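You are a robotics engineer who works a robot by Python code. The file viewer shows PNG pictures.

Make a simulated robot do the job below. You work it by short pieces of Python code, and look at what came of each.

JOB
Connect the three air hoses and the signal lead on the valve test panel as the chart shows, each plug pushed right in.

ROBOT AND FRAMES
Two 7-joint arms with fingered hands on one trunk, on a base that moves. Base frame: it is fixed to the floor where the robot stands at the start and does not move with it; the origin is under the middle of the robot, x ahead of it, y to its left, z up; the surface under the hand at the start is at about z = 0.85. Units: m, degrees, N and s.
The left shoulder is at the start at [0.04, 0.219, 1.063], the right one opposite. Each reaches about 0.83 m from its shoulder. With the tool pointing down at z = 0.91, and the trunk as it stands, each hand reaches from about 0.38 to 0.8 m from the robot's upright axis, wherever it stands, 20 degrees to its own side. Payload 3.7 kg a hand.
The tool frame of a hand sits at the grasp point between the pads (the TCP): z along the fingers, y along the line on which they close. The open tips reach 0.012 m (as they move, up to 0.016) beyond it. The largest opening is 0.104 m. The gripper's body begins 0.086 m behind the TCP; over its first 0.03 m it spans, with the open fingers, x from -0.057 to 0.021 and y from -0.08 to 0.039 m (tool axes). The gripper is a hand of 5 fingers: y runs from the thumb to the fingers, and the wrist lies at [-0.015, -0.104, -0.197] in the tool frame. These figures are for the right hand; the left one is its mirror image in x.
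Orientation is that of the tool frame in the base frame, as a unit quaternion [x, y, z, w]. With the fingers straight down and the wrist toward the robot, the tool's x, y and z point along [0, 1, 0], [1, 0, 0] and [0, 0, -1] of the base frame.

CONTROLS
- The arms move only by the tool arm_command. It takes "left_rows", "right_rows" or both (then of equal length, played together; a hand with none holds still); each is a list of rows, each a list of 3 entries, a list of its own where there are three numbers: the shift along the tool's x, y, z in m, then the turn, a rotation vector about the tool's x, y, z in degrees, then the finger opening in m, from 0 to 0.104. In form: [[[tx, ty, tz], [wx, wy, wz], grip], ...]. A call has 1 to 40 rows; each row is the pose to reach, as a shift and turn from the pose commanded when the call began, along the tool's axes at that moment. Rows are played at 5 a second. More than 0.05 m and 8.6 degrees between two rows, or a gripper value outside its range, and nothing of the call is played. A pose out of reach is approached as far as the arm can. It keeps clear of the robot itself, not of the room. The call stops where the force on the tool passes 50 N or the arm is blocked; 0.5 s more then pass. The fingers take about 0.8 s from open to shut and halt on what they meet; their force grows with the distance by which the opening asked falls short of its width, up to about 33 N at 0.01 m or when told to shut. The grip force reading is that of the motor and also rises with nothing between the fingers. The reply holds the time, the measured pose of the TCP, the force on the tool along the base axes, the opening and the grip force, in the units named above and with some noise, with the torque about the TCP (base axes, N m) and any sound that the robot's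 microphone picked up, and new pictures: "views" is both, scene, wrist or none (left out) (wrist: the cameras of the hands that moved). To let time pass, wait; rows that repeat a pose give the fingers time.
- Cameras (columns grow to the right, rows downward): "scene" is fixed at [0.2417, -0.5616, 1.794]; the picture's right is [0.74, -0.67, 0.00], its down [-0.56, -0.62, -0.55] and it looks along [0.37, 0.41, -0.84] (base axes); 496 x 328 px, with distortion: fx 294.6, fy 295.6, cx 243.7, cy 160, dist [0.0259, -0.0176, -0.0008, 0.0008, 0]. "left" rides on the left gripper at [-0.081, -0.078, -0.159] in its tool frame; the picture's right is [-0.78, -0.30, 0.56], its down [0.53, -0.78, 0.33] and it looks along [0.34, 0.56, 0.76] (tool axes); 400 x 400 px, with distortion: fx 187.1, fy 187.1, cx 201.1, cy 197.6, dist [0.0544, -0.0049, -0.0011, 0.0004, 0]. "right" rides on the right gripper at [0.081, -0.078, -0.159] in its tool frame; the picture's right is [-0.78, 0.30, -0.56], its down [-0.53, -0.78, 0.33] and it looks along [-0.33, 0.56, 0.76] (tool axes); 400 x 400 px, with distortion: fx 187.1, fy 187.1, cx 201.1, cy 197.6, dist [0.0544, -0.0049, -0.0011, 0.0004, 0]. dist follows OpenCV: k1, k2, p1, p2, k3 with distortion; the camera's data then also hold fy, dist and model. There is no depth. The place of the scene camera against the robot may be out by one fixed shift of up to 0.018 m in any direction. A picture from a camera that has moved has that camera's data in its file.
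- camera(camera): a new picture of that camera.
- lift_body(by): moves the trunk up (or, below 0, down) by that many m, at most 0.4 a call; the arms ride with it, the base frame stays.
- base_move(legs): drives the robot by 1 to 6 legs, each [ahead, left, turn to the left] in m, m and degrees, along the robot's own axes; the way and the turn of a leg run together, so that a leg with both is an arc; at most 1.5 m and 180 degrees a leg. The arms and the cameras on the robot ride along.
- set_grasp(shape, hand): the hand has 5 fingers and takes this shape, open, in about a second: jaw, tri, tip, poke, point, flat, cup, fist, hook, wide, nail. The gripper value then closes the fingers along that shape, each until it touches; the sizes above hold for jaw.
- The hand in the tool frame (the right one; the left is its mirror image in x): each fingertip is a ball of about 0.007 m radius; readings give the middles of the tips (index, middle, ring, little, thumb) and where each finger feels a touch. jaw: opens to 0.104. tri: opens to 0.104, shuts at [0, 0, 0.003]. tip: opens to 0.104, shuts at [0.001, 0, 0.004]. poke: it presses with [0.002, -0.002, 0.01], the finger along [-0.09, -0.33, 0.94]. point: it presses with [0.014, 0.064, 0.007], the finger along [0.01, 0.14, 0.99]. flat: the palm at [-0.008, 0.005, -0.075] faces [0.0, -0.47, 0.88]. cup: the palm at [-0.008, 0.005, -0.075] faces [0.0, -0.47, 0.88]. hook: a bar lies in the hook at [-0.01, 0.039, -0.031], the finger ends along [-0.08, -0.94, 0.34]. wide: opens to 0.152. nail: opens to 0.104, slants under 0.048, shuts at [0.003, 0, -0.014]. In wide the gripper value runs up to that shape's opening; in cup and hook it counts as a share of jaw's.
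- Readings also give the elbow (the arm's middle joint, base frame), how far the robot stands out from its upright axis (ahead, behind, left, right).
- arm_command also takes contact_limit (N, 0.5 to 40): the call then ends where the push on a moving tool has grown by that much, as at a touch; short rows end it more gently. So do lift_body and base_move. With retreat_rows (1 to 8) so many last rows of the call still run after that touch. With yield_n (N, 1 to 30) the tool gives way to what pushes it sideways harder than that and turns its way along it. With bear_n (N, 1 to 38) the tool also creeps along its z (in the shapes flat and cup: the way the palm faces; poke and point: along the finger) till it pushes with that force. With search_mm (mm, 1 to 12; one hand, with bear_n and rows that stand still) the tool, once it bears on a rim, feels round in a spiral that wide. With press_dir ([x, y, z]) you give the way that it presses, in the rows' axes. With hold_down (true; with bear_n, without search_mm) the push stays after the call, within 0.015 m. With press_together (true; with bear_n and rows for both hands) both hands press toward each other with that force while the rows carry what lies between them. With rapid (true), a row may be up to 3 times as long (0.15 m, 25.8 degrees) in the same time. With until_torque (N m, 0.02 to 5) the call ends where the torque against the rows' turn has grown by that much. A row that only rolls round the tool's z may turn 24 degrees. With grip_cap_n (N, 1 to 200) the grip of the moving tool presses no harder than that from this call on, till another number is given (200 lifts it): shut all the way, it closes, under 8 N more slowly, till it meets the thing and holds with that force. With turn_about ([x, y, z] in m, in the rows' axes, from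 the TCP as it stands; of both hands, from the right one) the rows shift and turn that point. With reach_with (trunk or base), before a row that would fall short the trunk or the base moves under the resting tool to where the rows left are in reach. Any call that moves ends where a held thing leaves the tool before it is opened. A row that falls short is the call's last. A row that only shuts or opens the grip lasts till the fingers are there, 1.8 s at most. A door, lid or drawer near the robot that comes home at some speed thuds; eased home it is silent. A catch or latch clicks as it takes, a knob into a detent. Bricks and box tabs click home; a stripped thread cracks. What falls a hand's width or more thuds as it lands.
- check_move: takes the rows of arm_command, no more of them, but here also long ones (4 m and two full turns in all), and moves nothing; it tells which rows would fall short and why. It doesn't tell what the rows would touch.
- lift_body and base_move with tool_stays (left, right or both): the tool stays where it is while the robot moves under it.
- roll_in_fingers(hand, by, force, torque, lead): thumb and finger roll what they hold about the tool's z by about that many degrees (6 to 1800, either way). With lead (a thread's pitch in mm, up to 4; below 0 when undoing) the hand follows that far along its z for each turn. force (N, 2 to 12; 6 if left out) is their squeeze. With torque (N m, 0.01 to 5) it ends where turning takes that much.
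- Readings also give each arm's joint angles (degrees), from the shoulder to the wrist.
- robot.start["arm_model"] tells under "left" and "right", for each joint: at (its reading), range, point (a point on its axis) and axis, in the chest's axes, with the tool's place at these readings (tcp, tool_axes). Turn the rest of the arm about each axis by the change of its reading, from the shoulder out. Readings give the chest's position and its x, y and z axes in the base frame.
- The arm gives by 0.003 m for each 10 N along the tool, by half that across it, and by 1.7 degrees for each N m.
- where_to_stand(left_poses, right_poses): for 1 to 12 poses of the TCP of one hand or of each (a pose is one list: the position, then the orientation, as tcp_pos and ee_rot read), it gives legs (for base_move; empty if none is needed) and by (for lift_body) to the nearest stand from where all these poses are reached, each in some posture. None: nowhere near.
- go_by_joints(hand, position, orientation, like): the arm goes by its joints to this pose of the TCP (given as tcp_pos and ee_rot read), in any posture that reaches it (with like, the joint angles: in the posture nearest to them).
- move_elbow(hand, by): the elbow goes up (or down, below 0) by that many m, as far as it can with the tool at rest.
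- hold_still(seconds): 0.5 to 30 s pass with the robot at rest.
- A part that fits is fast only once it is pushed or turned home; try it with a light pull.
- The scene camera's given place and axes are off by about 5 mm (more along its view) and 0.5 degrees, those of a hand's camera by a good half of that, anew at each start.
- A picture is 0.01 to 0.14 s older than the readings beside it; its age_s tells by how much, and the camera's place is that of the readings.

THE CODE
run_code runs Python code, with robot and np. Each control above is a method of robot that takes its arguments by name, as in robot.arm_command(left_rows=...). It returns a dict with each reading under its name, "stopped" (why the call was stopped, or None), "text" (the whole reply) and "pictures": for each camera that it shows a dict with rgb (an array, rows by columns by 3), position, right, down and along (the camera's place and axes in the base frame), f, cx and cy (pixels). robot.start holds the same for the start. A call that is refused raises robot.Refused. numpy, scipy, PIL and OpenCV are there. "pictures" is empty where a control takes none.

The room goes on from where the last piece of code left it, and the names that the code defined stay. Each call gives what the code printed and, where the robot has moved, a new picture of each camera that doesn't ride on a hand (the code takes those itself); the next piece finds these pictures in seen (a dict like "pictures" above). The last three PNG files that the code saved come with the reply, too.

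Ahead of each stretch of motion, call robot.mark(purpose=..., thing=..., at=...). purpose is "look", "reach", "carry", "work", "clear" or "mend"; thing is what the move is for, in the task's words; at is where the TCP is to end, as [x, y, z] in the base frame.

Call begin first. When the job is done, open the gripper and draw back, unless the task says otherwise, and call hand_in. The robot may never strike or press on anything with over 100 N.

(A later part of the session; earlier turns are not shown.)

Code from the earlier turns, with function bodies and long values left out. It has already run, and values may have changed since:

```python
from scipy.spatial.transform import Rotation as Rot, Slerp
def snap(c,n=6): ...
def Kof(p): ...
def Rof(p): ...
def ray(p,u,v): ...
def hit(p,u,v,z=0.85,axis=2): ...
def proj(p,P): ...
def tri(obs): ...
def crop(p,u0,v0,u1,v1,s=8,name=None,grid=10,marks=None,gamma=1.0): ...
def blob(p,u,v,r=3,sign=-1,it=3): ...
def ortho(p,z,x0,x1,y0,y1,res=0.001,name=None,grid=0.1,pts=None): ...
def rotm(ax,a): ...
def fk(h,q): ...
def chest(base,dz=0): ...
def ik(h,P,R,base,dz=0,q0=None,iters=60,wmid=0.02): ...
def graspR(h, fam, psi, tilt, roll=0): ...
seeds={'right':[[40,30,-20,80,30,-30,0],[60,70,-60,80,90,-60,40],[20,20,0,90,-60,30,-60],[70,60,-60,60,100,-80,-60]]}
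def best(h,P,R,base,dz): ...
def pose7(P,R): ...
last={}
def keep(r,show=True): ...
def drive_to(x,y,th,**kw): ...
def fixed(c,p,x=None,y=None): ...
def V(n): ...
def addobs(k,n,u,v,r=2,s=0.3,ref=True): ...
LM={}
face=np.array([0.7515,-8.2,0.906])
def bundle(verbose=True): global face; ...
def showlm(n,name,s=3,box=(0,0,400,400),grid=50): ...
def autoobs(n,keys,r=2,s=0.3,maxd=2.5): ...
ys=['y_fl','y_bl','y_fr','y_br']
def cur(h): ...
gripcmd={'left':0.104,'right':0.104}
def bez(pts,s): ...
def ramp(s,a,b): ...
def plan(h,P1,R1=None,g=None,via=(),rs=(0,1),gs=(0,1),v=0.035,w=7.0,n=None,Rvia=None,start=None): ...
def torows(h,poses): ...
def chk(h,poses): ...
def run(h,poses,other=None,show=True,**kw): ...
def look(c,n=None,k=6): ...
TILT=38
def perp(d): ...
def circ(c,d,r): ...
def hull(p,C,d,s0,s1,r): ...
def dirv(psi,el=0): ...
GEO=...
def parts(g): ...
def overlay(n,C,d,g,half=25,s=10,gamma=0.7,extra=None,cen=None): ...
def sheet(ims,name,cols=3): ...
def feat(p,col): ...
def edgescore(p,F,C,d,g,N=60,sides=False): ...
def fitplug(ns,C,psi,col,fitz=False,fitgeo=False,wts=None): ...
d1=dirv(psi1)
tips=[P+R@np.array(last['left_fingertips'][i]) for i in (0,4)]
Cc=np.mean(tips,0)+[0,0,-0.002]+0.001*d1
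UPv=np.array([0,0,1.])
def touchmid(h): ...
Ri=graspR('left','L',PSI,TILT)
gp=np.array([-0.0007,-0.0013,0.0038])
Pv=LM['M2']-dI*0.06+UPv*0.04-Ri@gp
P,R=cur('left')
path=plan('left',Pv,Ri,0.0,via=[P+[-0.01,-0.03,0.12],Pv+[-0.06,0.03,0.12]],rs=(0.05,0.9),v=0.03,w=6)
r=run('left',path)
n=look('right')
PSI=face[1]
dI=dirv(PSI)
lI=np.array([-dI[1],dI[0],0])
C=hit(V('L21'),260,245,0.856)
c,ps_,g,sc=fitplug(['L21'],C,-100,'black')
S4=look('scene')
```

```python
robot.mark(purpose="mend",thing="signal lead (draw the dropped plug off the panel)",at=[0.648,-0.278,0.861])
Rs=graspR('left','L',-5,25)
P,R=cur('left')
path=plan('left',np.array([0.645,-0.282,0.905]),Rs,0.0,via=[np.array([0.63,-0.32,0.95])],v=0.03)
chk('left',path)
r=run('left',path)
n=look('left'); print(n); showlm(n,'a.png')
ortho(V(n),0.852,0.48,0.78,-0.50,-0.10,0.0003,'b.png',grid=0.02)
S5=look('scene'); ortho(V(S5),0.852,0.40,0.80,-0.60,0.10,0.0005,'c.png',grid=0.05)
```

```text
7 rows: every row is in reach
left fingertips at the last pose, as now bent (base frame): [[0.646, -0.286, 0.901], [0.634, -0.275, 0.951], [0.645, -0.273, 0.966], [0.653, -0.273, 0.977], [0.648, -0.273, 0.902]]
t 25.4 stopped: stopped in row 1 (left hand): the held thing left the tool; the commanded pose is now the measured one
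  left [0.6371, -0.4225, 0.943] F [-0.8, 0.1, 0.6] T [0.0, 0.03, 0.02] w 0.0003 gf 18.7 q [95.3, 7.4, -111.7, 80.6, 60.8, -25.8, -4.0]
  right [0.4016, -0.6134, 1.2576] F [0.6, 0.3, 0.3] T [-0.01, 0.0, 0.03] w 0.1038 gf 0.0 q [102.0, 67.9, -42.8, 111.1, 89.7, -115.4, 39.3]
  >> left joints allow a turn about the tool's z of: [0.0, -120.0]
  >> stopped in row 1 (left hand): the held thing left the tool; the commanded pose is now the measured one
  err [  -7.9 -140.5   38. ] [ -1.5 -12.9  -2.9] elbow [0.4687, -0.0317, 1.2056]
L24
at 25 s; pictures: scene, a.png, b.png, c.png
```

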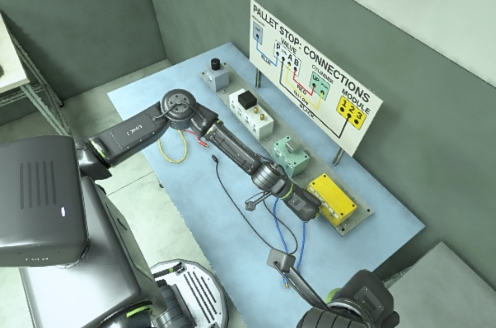

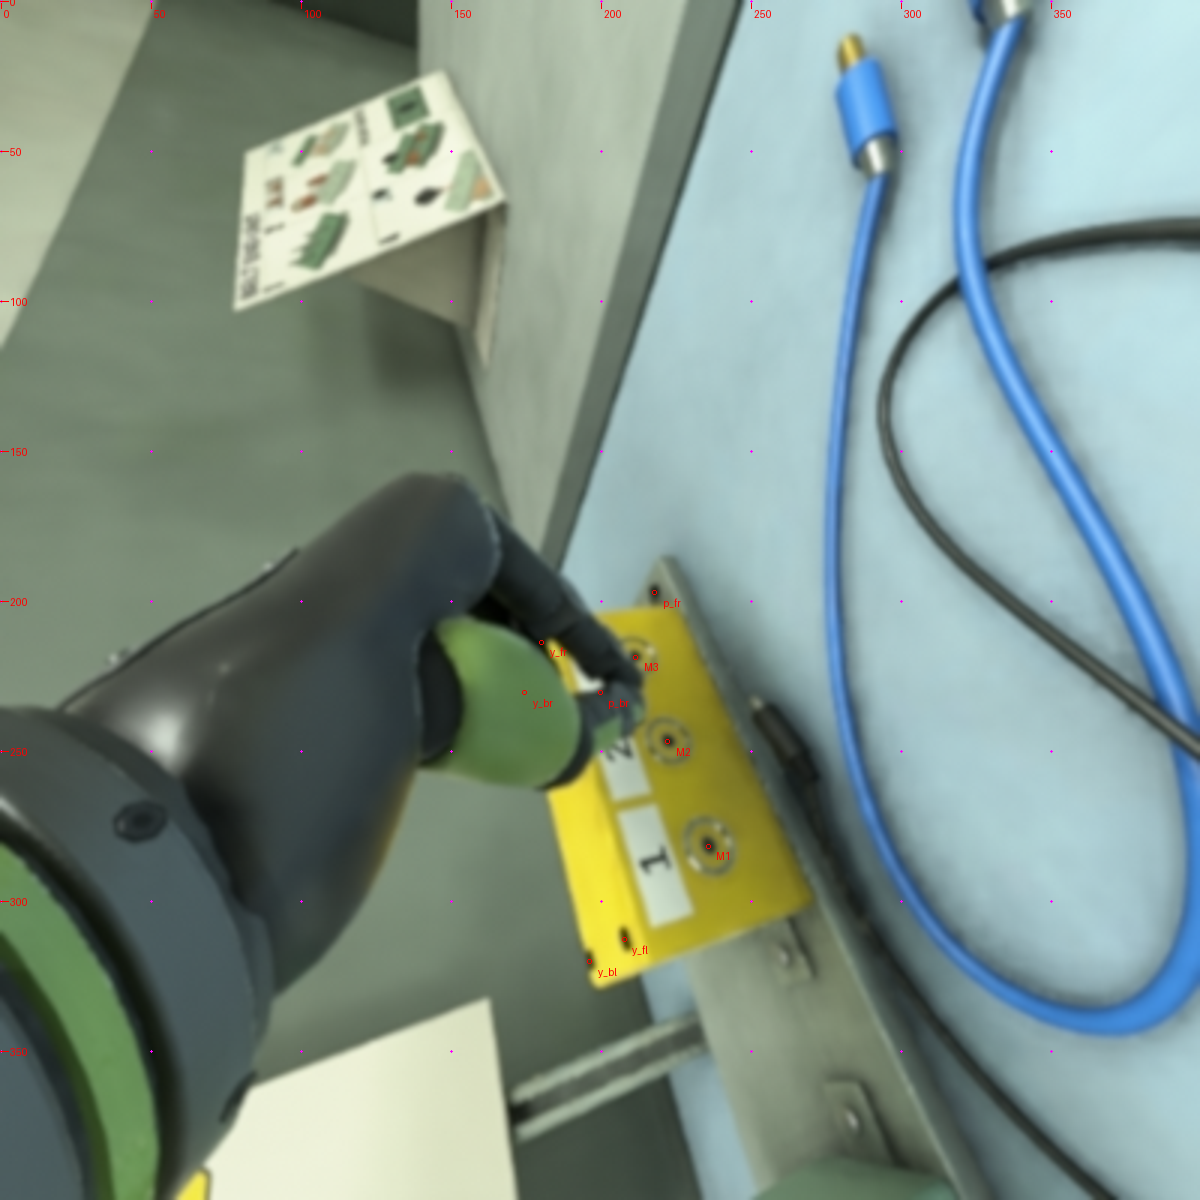

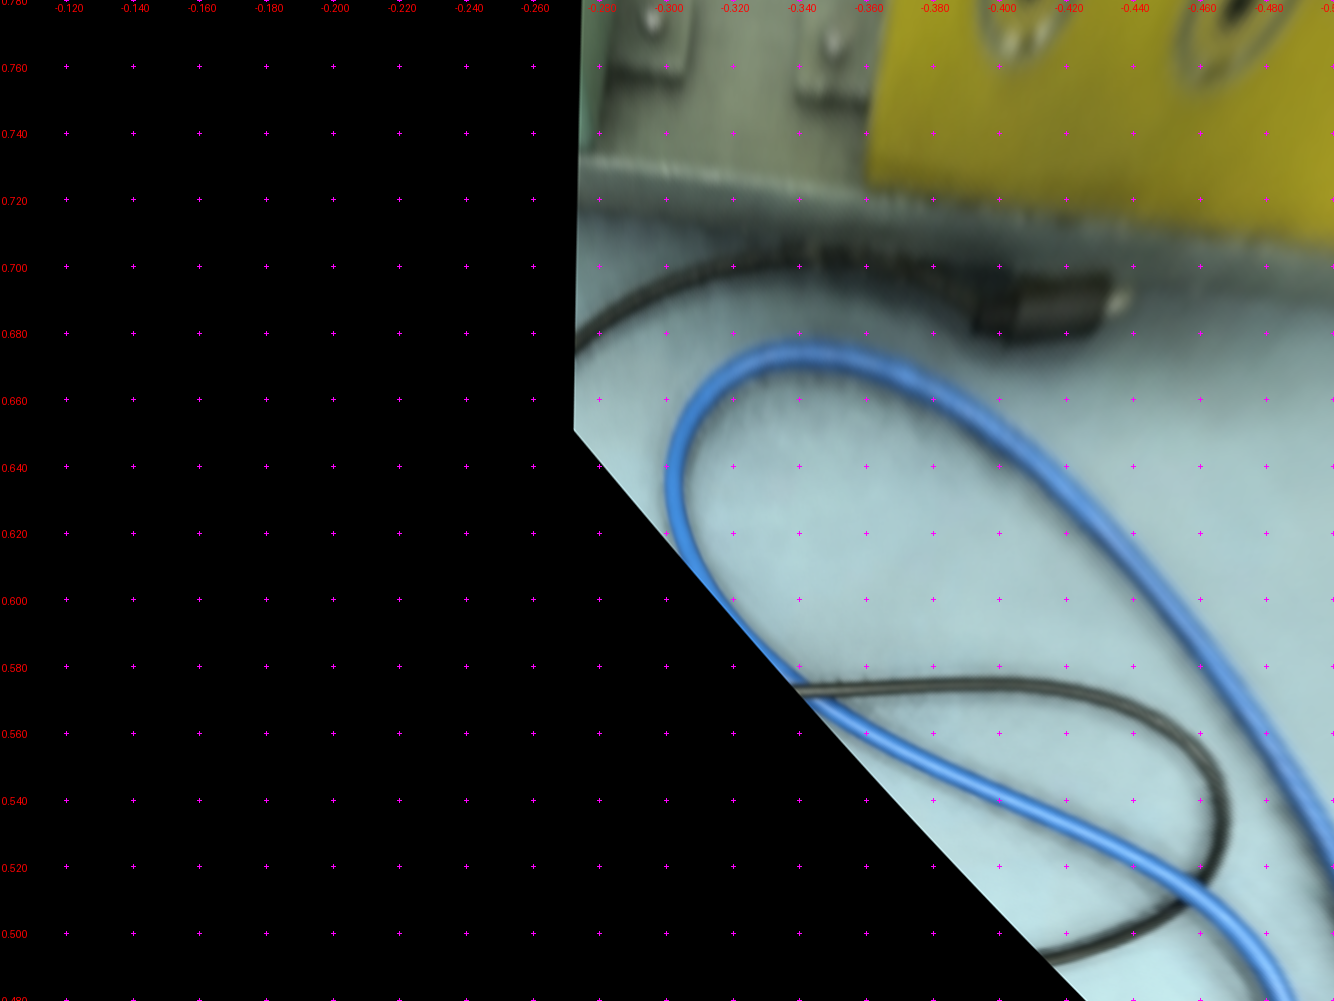

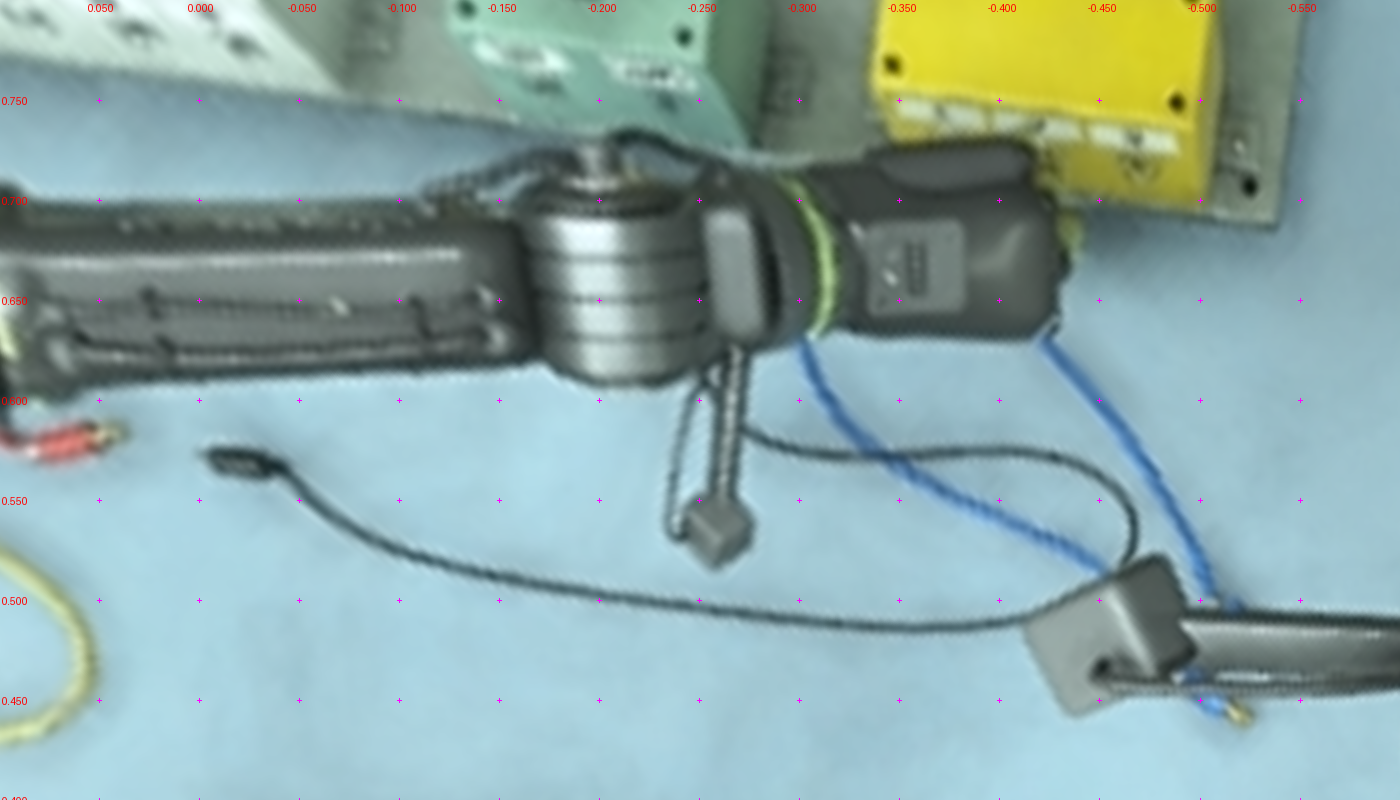

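```python
gripcmd['left']=0.006
path=plan('left',np.array([0.640,-0.280,0.905]),Rs,0.006,via=[np.array([0.63,-0.32,0.95])],v=0.03)
r=run('left',path); print(r['left_fingertips'])
n=look('left'); print(n); showlm(n,'a.png')
ortho(V(n),0.852,0.48,0.78,-0.50,-0.10,0.0003,'b.png',grid=0.02)
```

```text
t 27.3 stopped: None
  left [0.6418, -0.2791, 0.9045] F [0.1, 0.1, -0.6] T [0.04, 0.0, 0.0] w 0.0042 gf 0.0 q [95.4, 27.2, -115.6, 89.0, 92.3, -22.9, -33.3]
  right [0.4016, -0.6133, 1.2576] F [0.6, 0.0, 0.9] T [0.01, 0.03, 0.03] w 0.1038 gf 0.1 q [101.8, 68.1, -42.8, 111.1, 89.7, -115.2, 39.1]
  >> left joints allow a turn about the tool's z of: [150.0, 0.0]
  err [ 1.8  0.9 -0.5] [-0.4 -0.2 -0.1] elbow [0.46, 0.0787, 1.2039]
[[-0.0006, 0.0099, 0.0039], [0.0075, -0.004, -0.047], [0.0256, -0.0069, -0.0546], [0.0368, -0.0088, -0.0621], [0.0001, -0.0104, 0.0029]]
L26
at 27 s; pictures: scene, a.png, b.png
```

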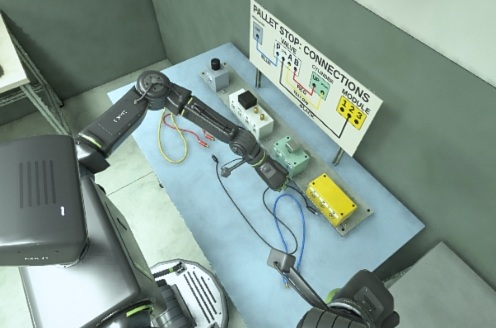

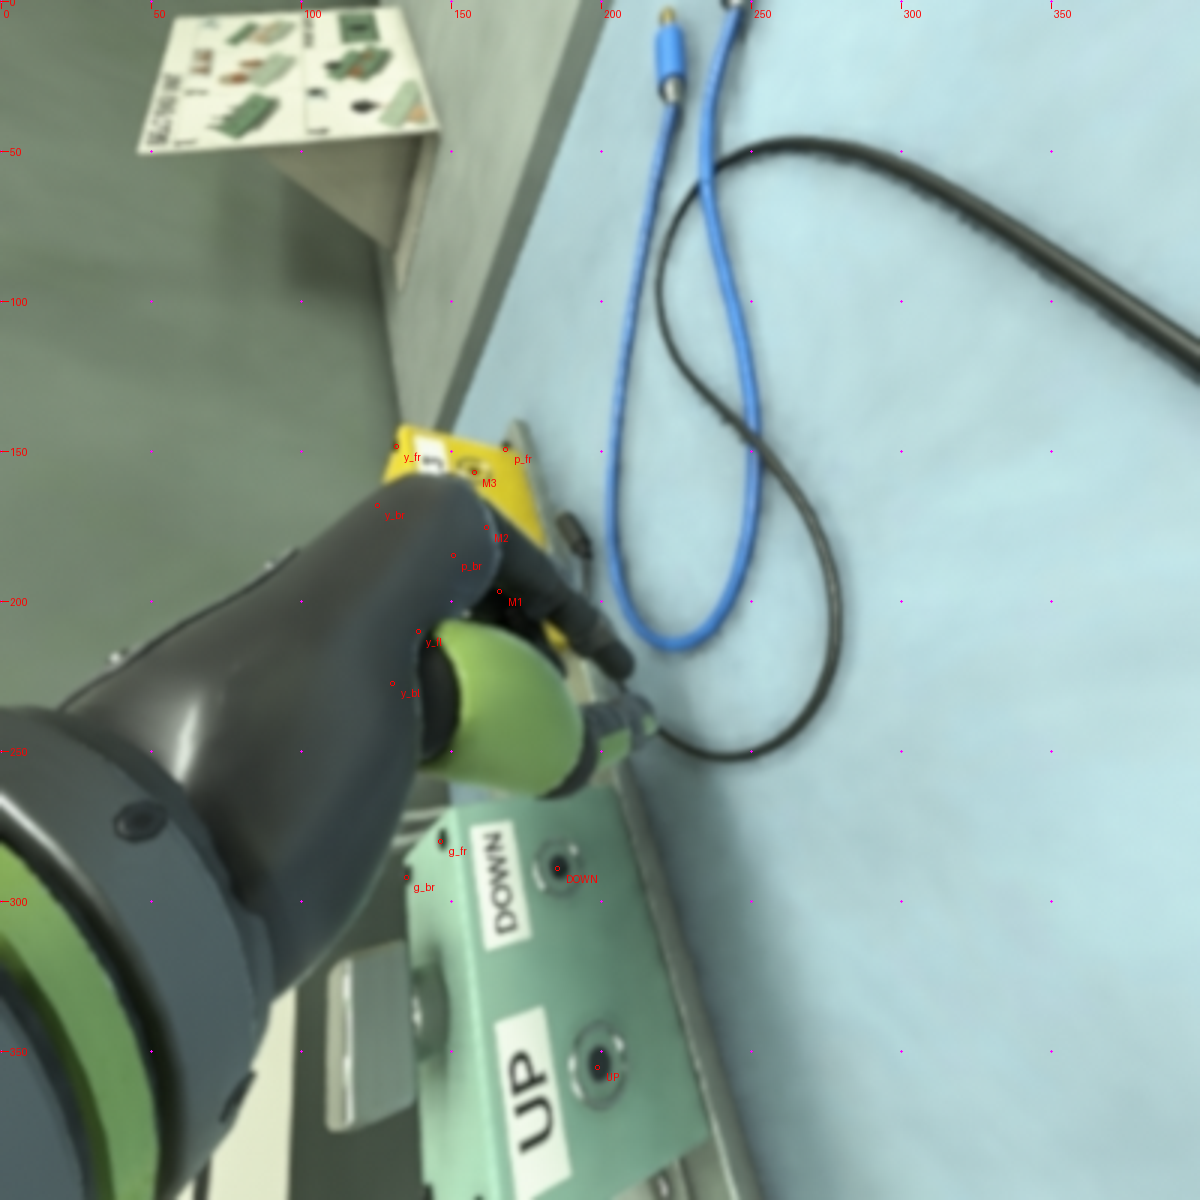

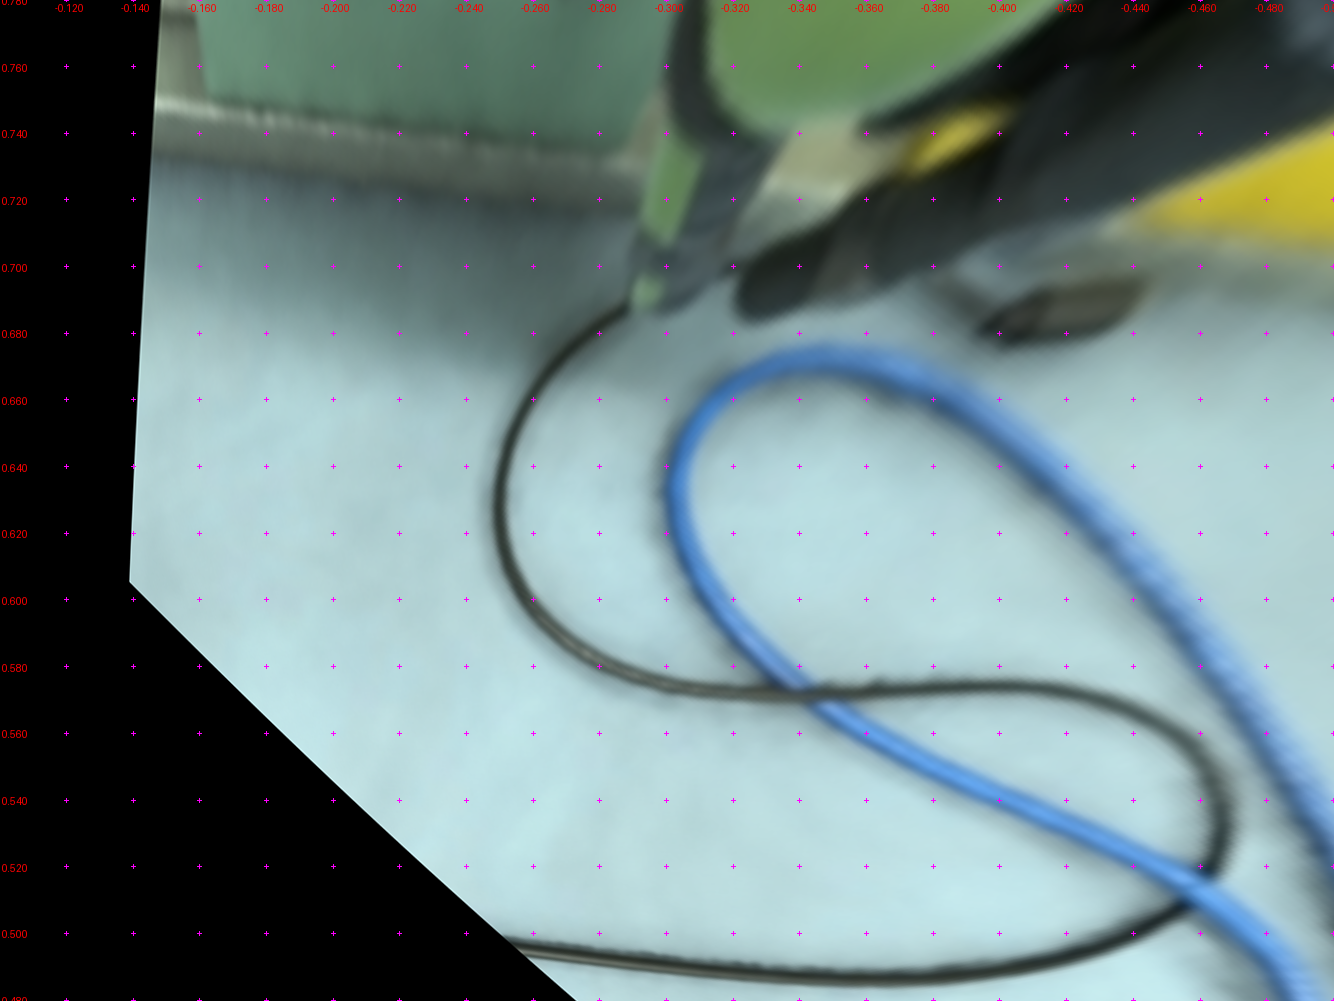

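```python
addobs('UP','L26',199.3,354.7,r=6);addobs('DOWN','L26',186.3,288.7,r=4);addobs('g_fr','L26',147.5,279.5,r=4,s=0.5)
P0_=np.array([0.637,-0.278,0.8665])
run('left',plan('left',P0_,Rs,0.006,v=0.02),show=False)
r=run('left',[(P0_+[0,0,-0.0015*i],Rs,0.006) for i in range(1,9)],contact_limit=2.0)
P,R=cur('left')
path=plan('left',np.array([0.622,-0.15,P[2]]),Rs,0.006,v=0.016)
r=run('left',path,bear_n=1.5,press_dir=[float(a) for a in R.T@[0,0,-1]])
n=look('left'); print(n); showlm(n,'a.png')
S5=look('scene'); ortho(V(S5),0.852,0.40,0.80,-0.60,0.10,0.0005,'c.png',grid=0.05)
```

```text
t 29.8 stopped: stopped in row 4 (left hand): the force on the tool changed by as much as was asked; the commanded pose now lies on the row's line, as far along as the tool got
  left [0.6371, -0.2772, 0.863] F [0.0, -0.1, 1.5] T [0.0, 0.04, 0.02] w 0.0042 gf 0.0 q [91.9, 25.3, -118.7, 86.9, 87.7, -19.1, -30.6]
  right [0.4018, -0.6132, 1.2575] F [0.1, 1.1, -0.5] T [0.01, 0.0, 0.01] w 0.1038 gf 0.1 q [101.6, 68.2, -42.8, 111.3, 89.7, -115.0, 39.2]
  >> left_touch: [[-0.0042, 0.0125, 0.0125], -, -, -, -]
  >> left joints allow a turn about the tool's z of: [0.0, 0.0]
  >> stopped in row 4 (left hand): the force on the tool changed by as much as was asked; the commanded pose now lies on the row's line, as far along as the tool got
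  err [0.1 0.8 8.5] [ 0.4 -0.  -0.2] elbow [0.4608, 0.0658, 1.1862]
t 32.3 stopped: None
  left [0.6226, -0.1502, 0.8638] F [-0.3, -1.0, 2.9] T [-0.04, 0.04, 0.01] w 0.0062 gf 0.0 q [89.3, 47.9, -115.0, 98.1, 97.3, -21.5, -53.2]
  right [0.4015, -0.613, 1.2577] F [0.9, 0.0, 0.2] T [0.0, -0.02, -0.01] w 0.1038 gf 0.0 q [101.6, 68.2, -42.8, 111.2, 89.6, -115.0, 39.1]
  >> left_touch: [[-0.0032, 0.0123, 0.0129], -, -, -, -]
  >> left joints allow a turn about the tool's z of: [190.0, 0.0]
  err [ 0.6 -0.2  0.8] [-0.2 -0.2  0.1] elbow [0.4087, 0.1818, 1.1731]
L27
at 32 s; pictures: scene, a.png, c.png
```

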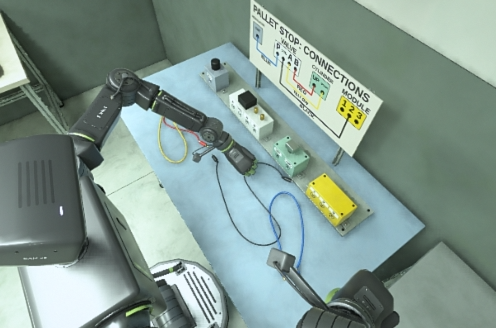

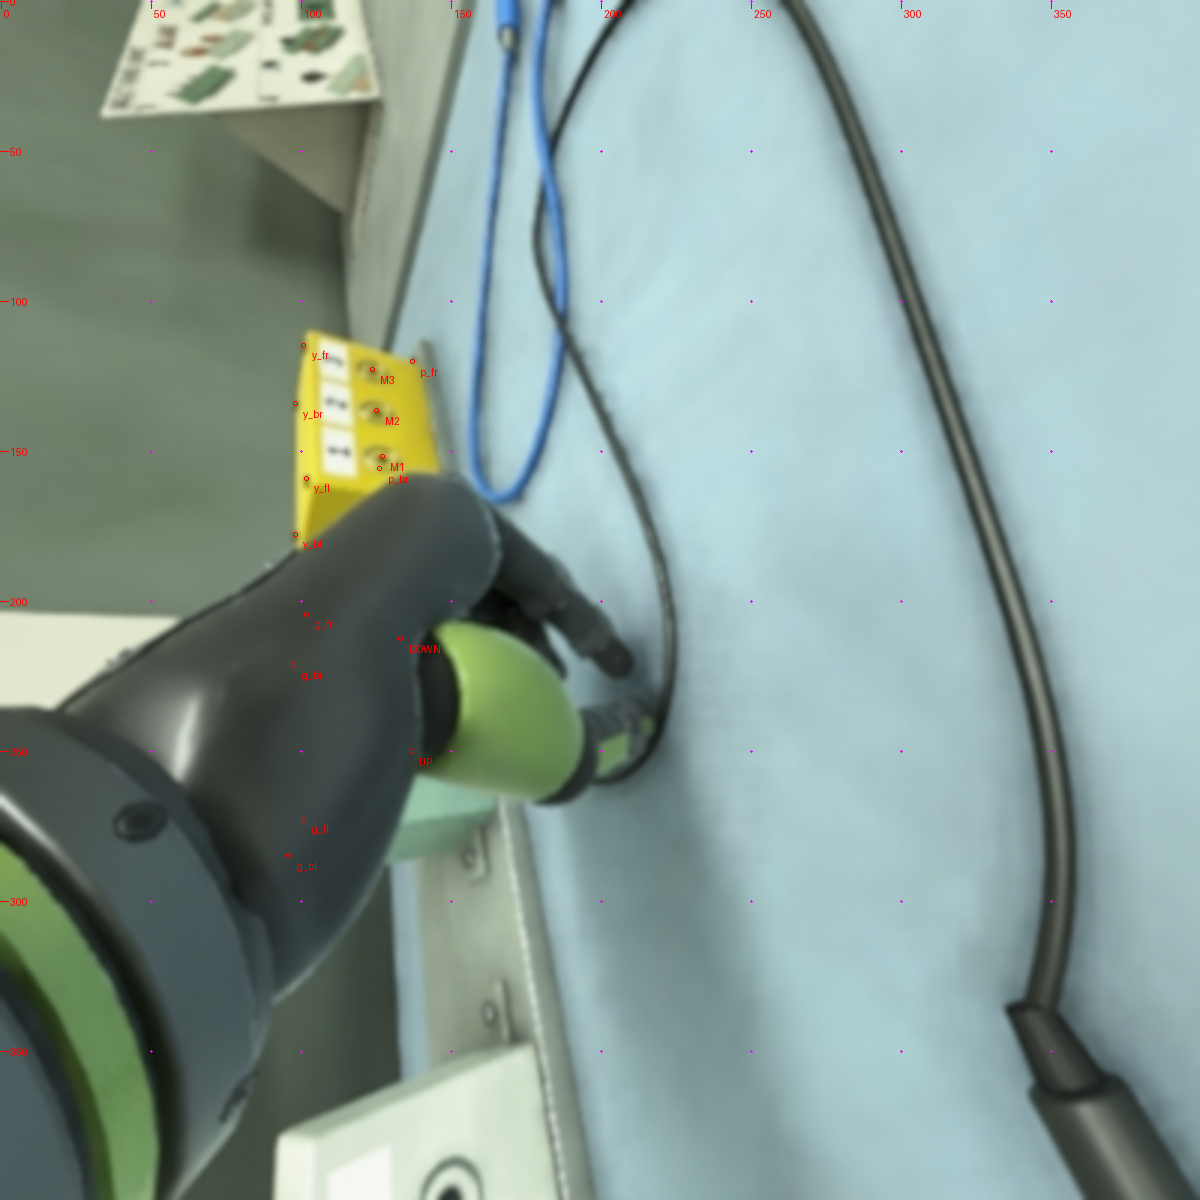

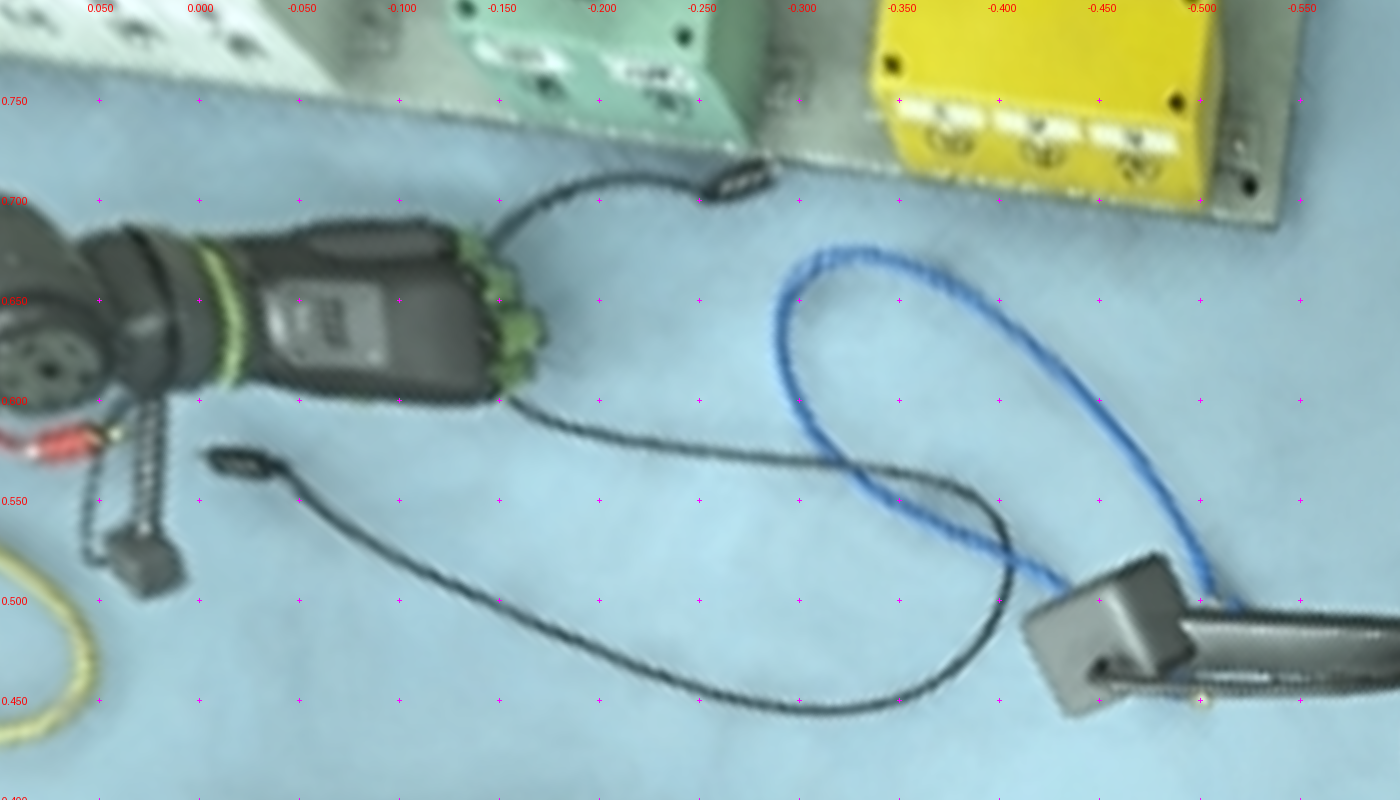

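```python
bundle(False)
base=(0.083,-0.223,-8.2); dz=0.118
Rb=Rot.from_euler('z',-8.2,degrees=True).as_matrix()
seeds['left']=seeds['right']=[[40,30,-20,80,30,-30,0],[60,60,-70,80,20,-60,100],[60,40,-60,80,-60,60,-60]]
print('left hand, index toward the tip, tilt 12: rows = ahead, cols = left of axis; margin deg (or -err mm)')
for psi in [-8,-45,-80]:
  for ah,z in [(0.625,0.9),(0.55,0.856)]:
    s=f'psi{psi} ah{ah}: '
    for rel in [-0.05,0.05,0.15,0.25,0.35,0.45]:
        P=np.array([base[0],base[1],z])+Rb@[ah,rel,0]
        q,err,m,pts=best('left',P,graspR('left','I',psi,12),base,dz)
        s+=f'{rel}:{m:.0f} ' if err<0.002 else f'{rel}:-{err*1e3:.0f} '
    print(s,np.round(q))
```

```text
left hand, index toward the tip, tilt 12: rows = ahead, cols = left of axis; margin deg (or -err mm)
psi-8 ah0.625: -0.05:-189 0.05:7 0.15:22 0.25:25 0.35:29 0.45:36  [  88.   40. -106.   58. -122.   79.  -59.]
psi-8 ah0.55: -0.05:-64 0.05:18 0.15:21 0.25:23 0.35:27 0.45:33  [  83.   52. -105.   80. -129.   82.  -47.]
psi-45 ah0.625: -0.05:9 0.05:28 0.15:37 0.25:35 0.35:38 0.45:48  [ 65.  52. -66.  71.  42. -67.  80.]
psi-45 ah0.55: -0.05:15 0.05:31 0.15:33 0.25:26 0.35:36 0.45:49  [ 52.  63. -64.  89.  37. -66.  91.]
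psi-80 ah0.625: -0.05:25 0.05:41 0.15:46 0.25:53 0.35:61 0.45:62  [ 66.  56. -66.  64.  71. -49.  30.]
psi-80 ah0.55: -0.05:30 0.05:35 0.15:42 0.25:43 0.35:49 0.45:62  [ 55.  69. -68.  82.  65. -41.  42.]
at 32 s; pictures: none, as the robot has not moved
```

```python
P,R=cur('left')
R2_=graspR('left','I',-115,0)
path=plan('left',np.array([0.535,-0.128,P[2]-0.001]),R2_,0.006,via=[np.array([0.59,-0.128,P[2]])],v=0.012,w=7,rs=(0,0.8))
chk('left',path)
r=run('left',path,bear_n=1.5,press_dir=[float(a) for a in R.T@[0,0,-1]])
n=look('left'); print(n); showlm(n,'a.png')
S5=look('scene'); ortho(V(S5),0.852,0.40,0.80,-0.60,0.10,0.0005,'c.png',grid=0.05)
```

```text
15 rows: every row is in reach
left fingertips at the last pose, as now bent (base frame): [[0.544, -0.134, 0.856], [0.535, -0.119, 0.907], [0.539, -0.102, 0.915], [0.542, -0.092, 0.922], [0.525, -0.124, 0.857]]
t 35.8 stopped: None
  left [0.5345, -0.1274, 0.8634] F [0.1, -0.3, 1.1] T [-0.01, 0.02, 0.03] w 0.0082 gf 0.0 q [70.6, 55.1, -93.9, 124.0, 35.3, -61.1, 66.2]
  right [0.4017, -0.6127, 1.2578] F [0.1, -0.3, 0.5] T [0.02, -0.03, 0.04] w 0.1038 gf 0.1 q [101.5, 68.2, -42.9, 111.2, 89.6, -114.9, 39.1]
  >> left joints allow a turn about the tool's z of: [220.0, -110.0]
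  err [-0.5  0.6  0.6] [0.1 0.1 0.1] elbow [0.3745, 0.2099, 1.1203]
L29
at 36 s; pictures: scene, a.png, c.png
```

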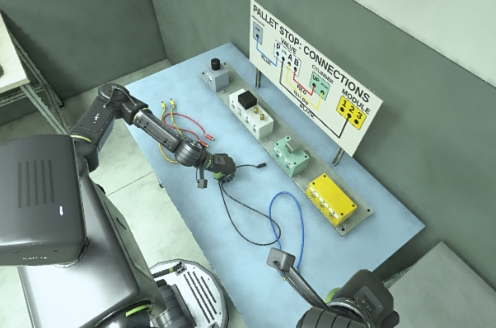

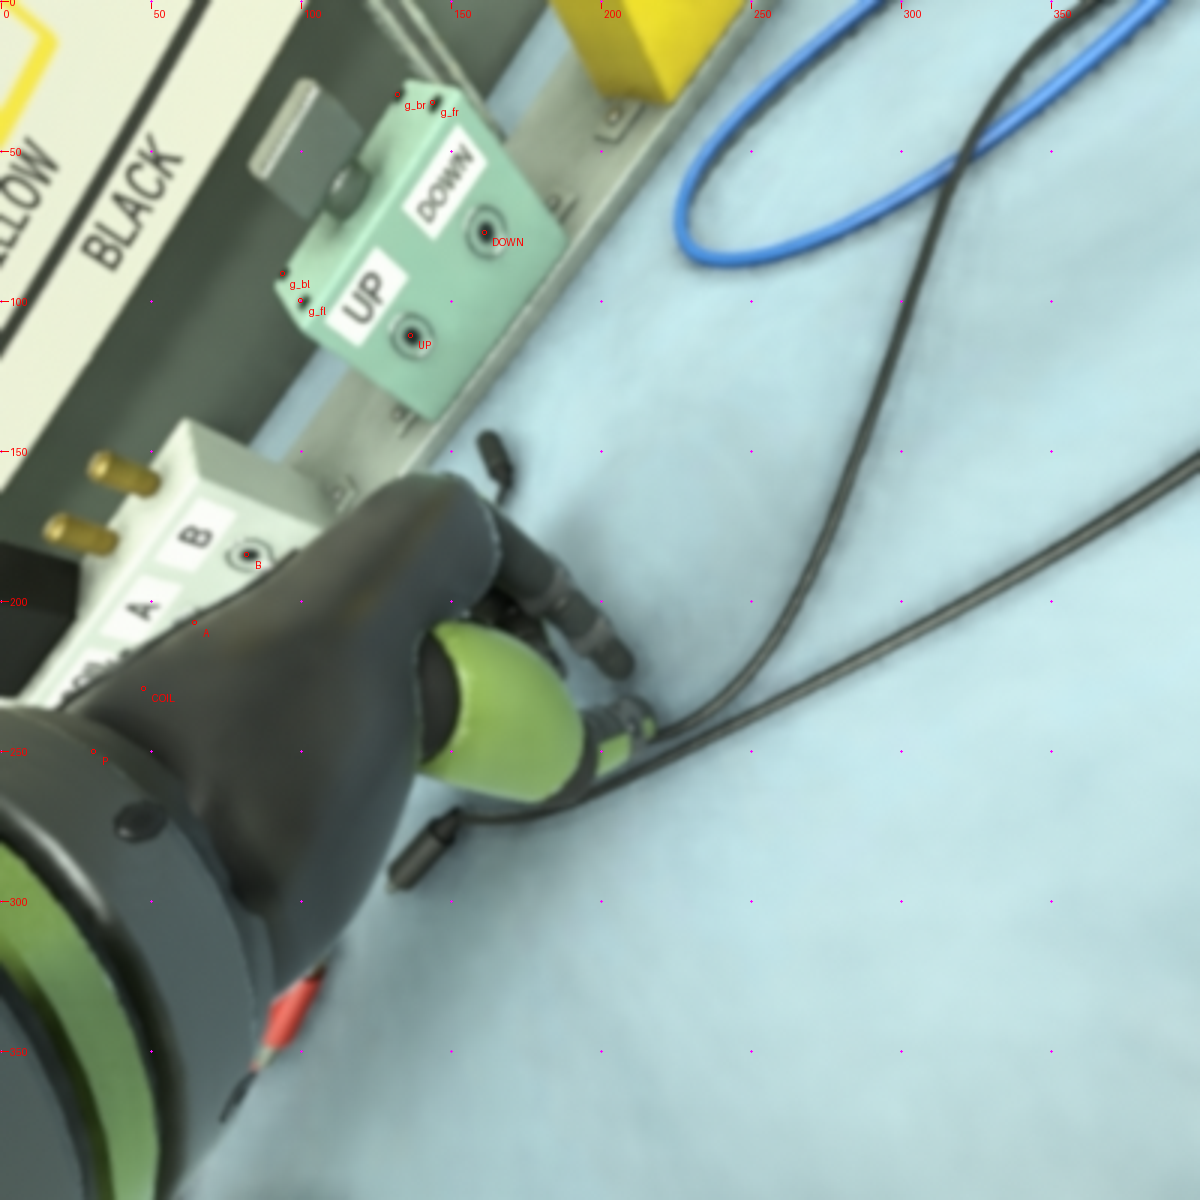

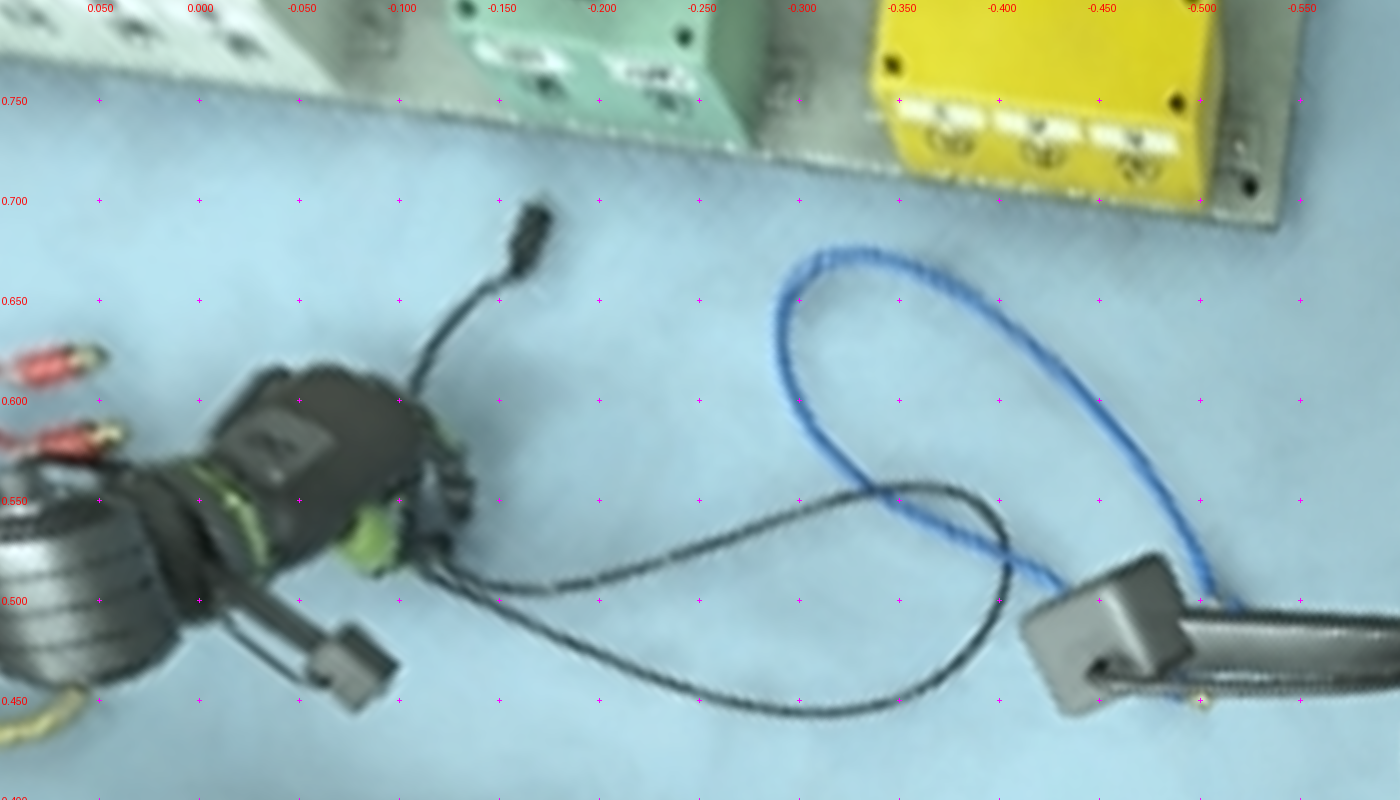

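```python
autoobs('L29',['UP','DOWN','B'],r=3); autoobs('L29',['g_fl','g_fr'],r=2,s=0.5)
robot.mark(purpose="reach",thing="signal lead plug",at=[0.685,-0.165,0.85])
TILT=12
P,R=cur('left')
Rg=graspR('left','I',-20,TILT)
Pm=np.array([0.60,-0.15,0.935]); Rm=graspR('left','I',-50,8)
path=plan('left',Pm,Rm,0.03,via=[P+[0,0,0.05]],rs=(0.2,1),gs=(0.3,1),v=0.03,w=8)
run('left',path)
r=keep(robot.set_grasp(shape='nail',hand='left')); gripcmd['left']=0.104; print(r['left_fingertips'])
n=look('left'); print(n); showlm(n,'a.png')
S5=look('scene'); ortho(V(S5),0.852,0.40,0.80,-0.60,0.10,0.0005,'c.png',grid=0.05)
```

```text
t 38.5 stopped: None
  left [0.6009, -0.1505, 0.9351] F [0.2, 0.6, -0.5] T [0.0, 0.01, -0.02] w 0.0311 gf 0.0 q [73.4, 32.5, -80.7, 109.5, 40.8, -107.6, 118.8]
  right [0.4015, -0.6131, 1.2576] F [0.4, -0.9, -0.1] T [-0.02, 0.01, -0.01] w 0.1038 gf 0.0 q [101.5, 68.3, -42.8, 111.4, 89.7, -114.9, 39.2]
  >> left joints allow a turn about the tool's z of: [270.0, -60.0]
  err [ 0.9 -0.5  0.1] [ 0.1  0.3 -0.1] elbow [0.4393, 0.1039, 1.1103]
t 39.4 stopped: None
  left [0.6008, -0.1507, 0.9351] F [1.0, -0.5, 0.6] T [0.0, 0.0, -0.03] w 0.0934 gf 0.1 q [73.4, 32.5, -80.8, 109.6, 40.7, -107.5, 118.7]
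  right [0.4015, -0.6131, 1.2577] F [-0.7, -0.8, -0.2] T [0.0, 0.02, 0.04] w 0.1038 gf 0.0 q [101.5, 68.3, -42.8, 111.4, 89.7, -114.9, 39.2]
[[0.0001, 0.0577, 0.003], [0.0074, -0.0031, -0.0468], [0.0256, -0.0069, -0.0546], [0.0368, -0.0088, -0.0621], [0.0005, -0.0586, 0.0012]]
L31
at 40 s; pictures: scene, a.png, c.png
```

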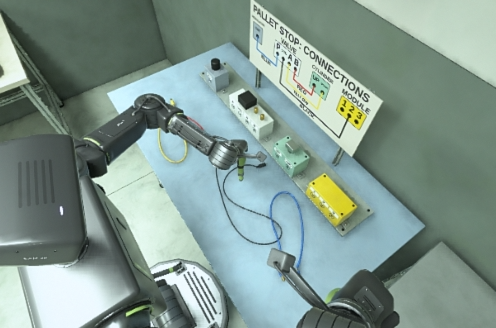

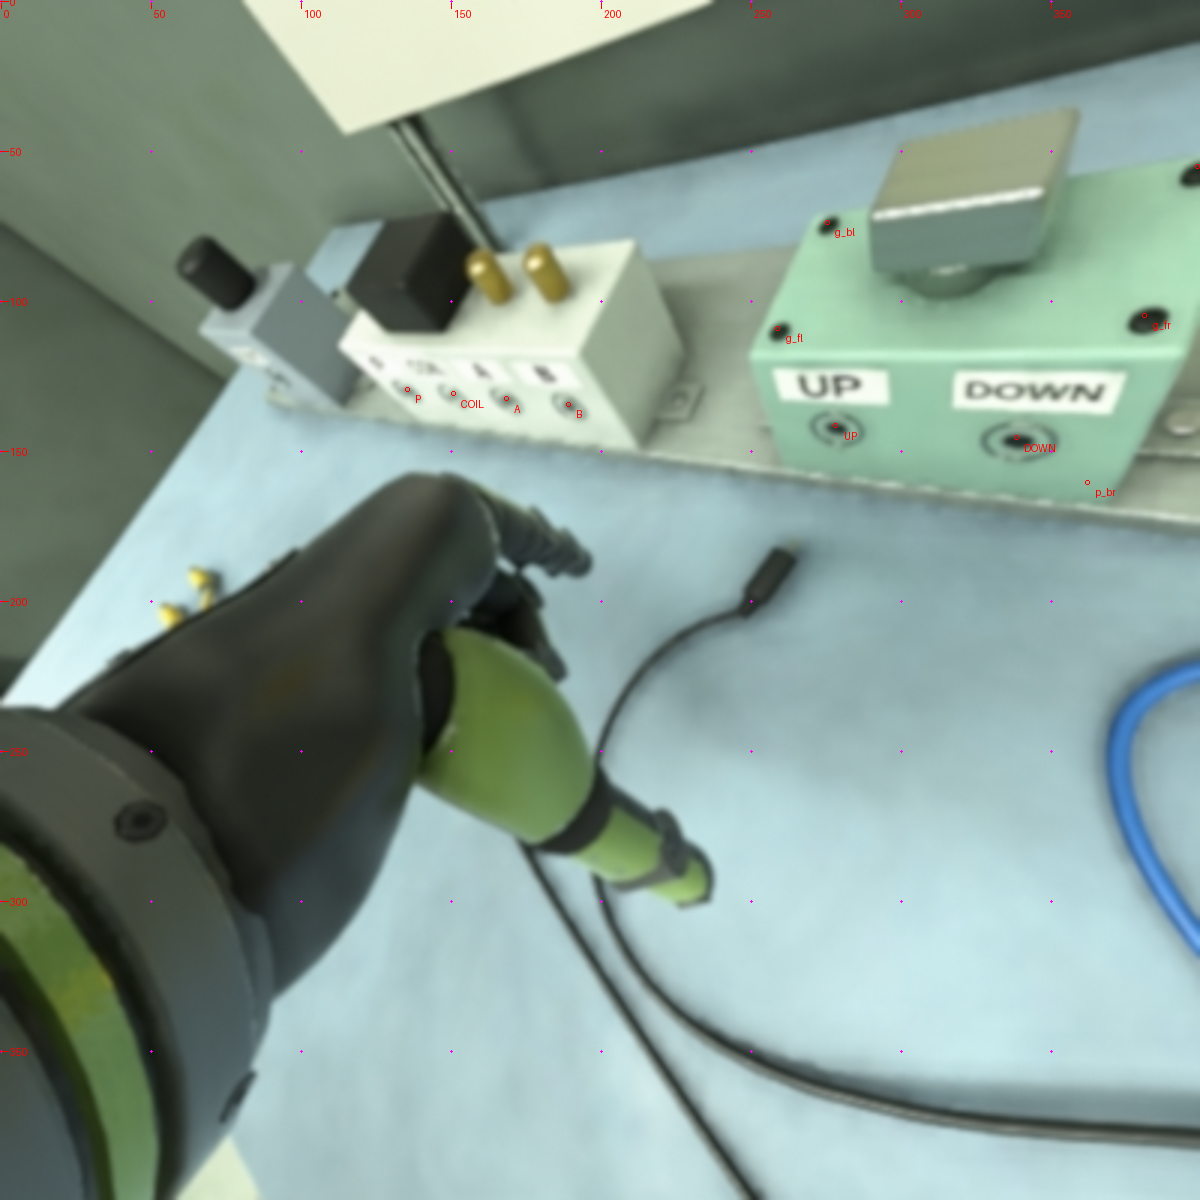

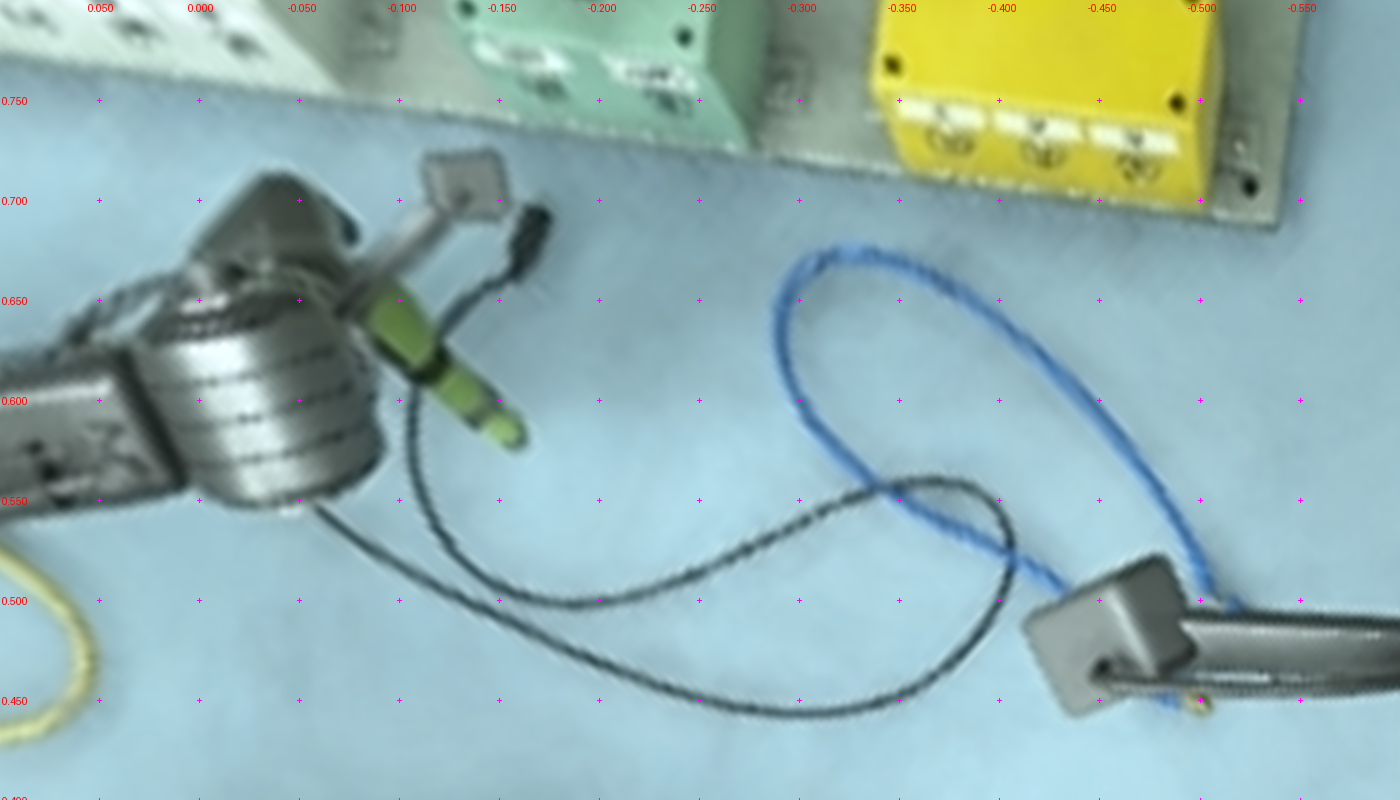

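```python
addobs('g_fl','L31',259.7,110.3,r=4);addobs('g_bl','L31',276,75,r=4);addobs('g_fr','L31',382.5,106.3,r=7,s=0.5)
addobs('UP','L31',278.5,142.3,r=4);addobs('DOWN','L31',339.3,146.3,r=5);autoobs('L31',['A','B','P'],r=2,s=0.4)
addobs('OUT','L31',92.7,126,ref=False,s=0.7);addobs('OUT','S0',209.3,80.7,ref=False,s=0.7)
bundle()
C=hit(V('L31'),256,192,0.856)
c,ps_,g,sc=fitplug(['L31',S5],C,-20,'black'); print(c,ps_,sc)
sheet([overlay(n,c,dirv(ps_),g,half=20,s=12) for n in ['L31',S5,'L29']],'a.png')
Rg=graspR('left','I',ps_,TILT)
tipmid=np.array([-0.002,0,-0.008])
Pg=c-0.001*dirv(ps_)-Rg@tipmid
path=plan('left',Pg+[0,0,0.025],Rg,0.024,via=[Pg+[-0.02,0,0.07]],v=0.03,gs=(0,0.7))
chk('left',path)
```

```text
cost 53.52161467340811 n 201 face [ 0.7496 -7.7516  0.899 ] [0.0008 0.1207 0.0009]
scene [-9.7  4.7 -5.8] [ 0.04 -0.14  0.05] sd [5.  4.7 2.2]
left [-0.8  2.1  1.6] [ 0.5   0.01 -0.04] sd [0.8 0.5 0.6]
right [-0.9  3.5 -3.3] [0.12 0.18 0.11] sd [1.6 1.6 1.3]
OUT [0.7955 0.2833 0.899 ] [1.5 3.3 1. ]
P [0.7707 0.0994 0.899 ] [1.  0.9 1. ]
COIL [0.764  0.05   0.8991] [1.  0.9 1. ]
A [0.7573 0.0006 0.8991] [0.9 0.6 1. ]
B [ 0.7505 -0.0489  0.8991] [0.8 0.6 0.9]
UP [ 0.7307 -0.1927  0.899 ] [0.7 0.4 0.9]
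DOWN [ 0.7227 -0.2521  0.8989] [0.7 0.5 0.9]
M1 [ 0.7046 -0.3858  0.8991] [0.8 0.6 1. ]
M2 [ 0.6985 -0.4303  0.8991] [0.8 0.7 1. ]
M3 [ 0.6926 -0.4744  0.899 ] [0.9 0.8 1. ]
[ 0.6806 -0.168   0.856 ] -20.38460368132128 56.58817236616786
7 rows: every row is in reach
left fingertips at the last pose, as now bent (base frame): [[0.699, -0.113, 0.87], [0.661, -0.163, 0.916], [0.643, -0.161, 0.921], [0.631, -0.158, 0.925], [0.659, -0.222, 0.87]]
at 42 s; pictures: scene, a.png
```

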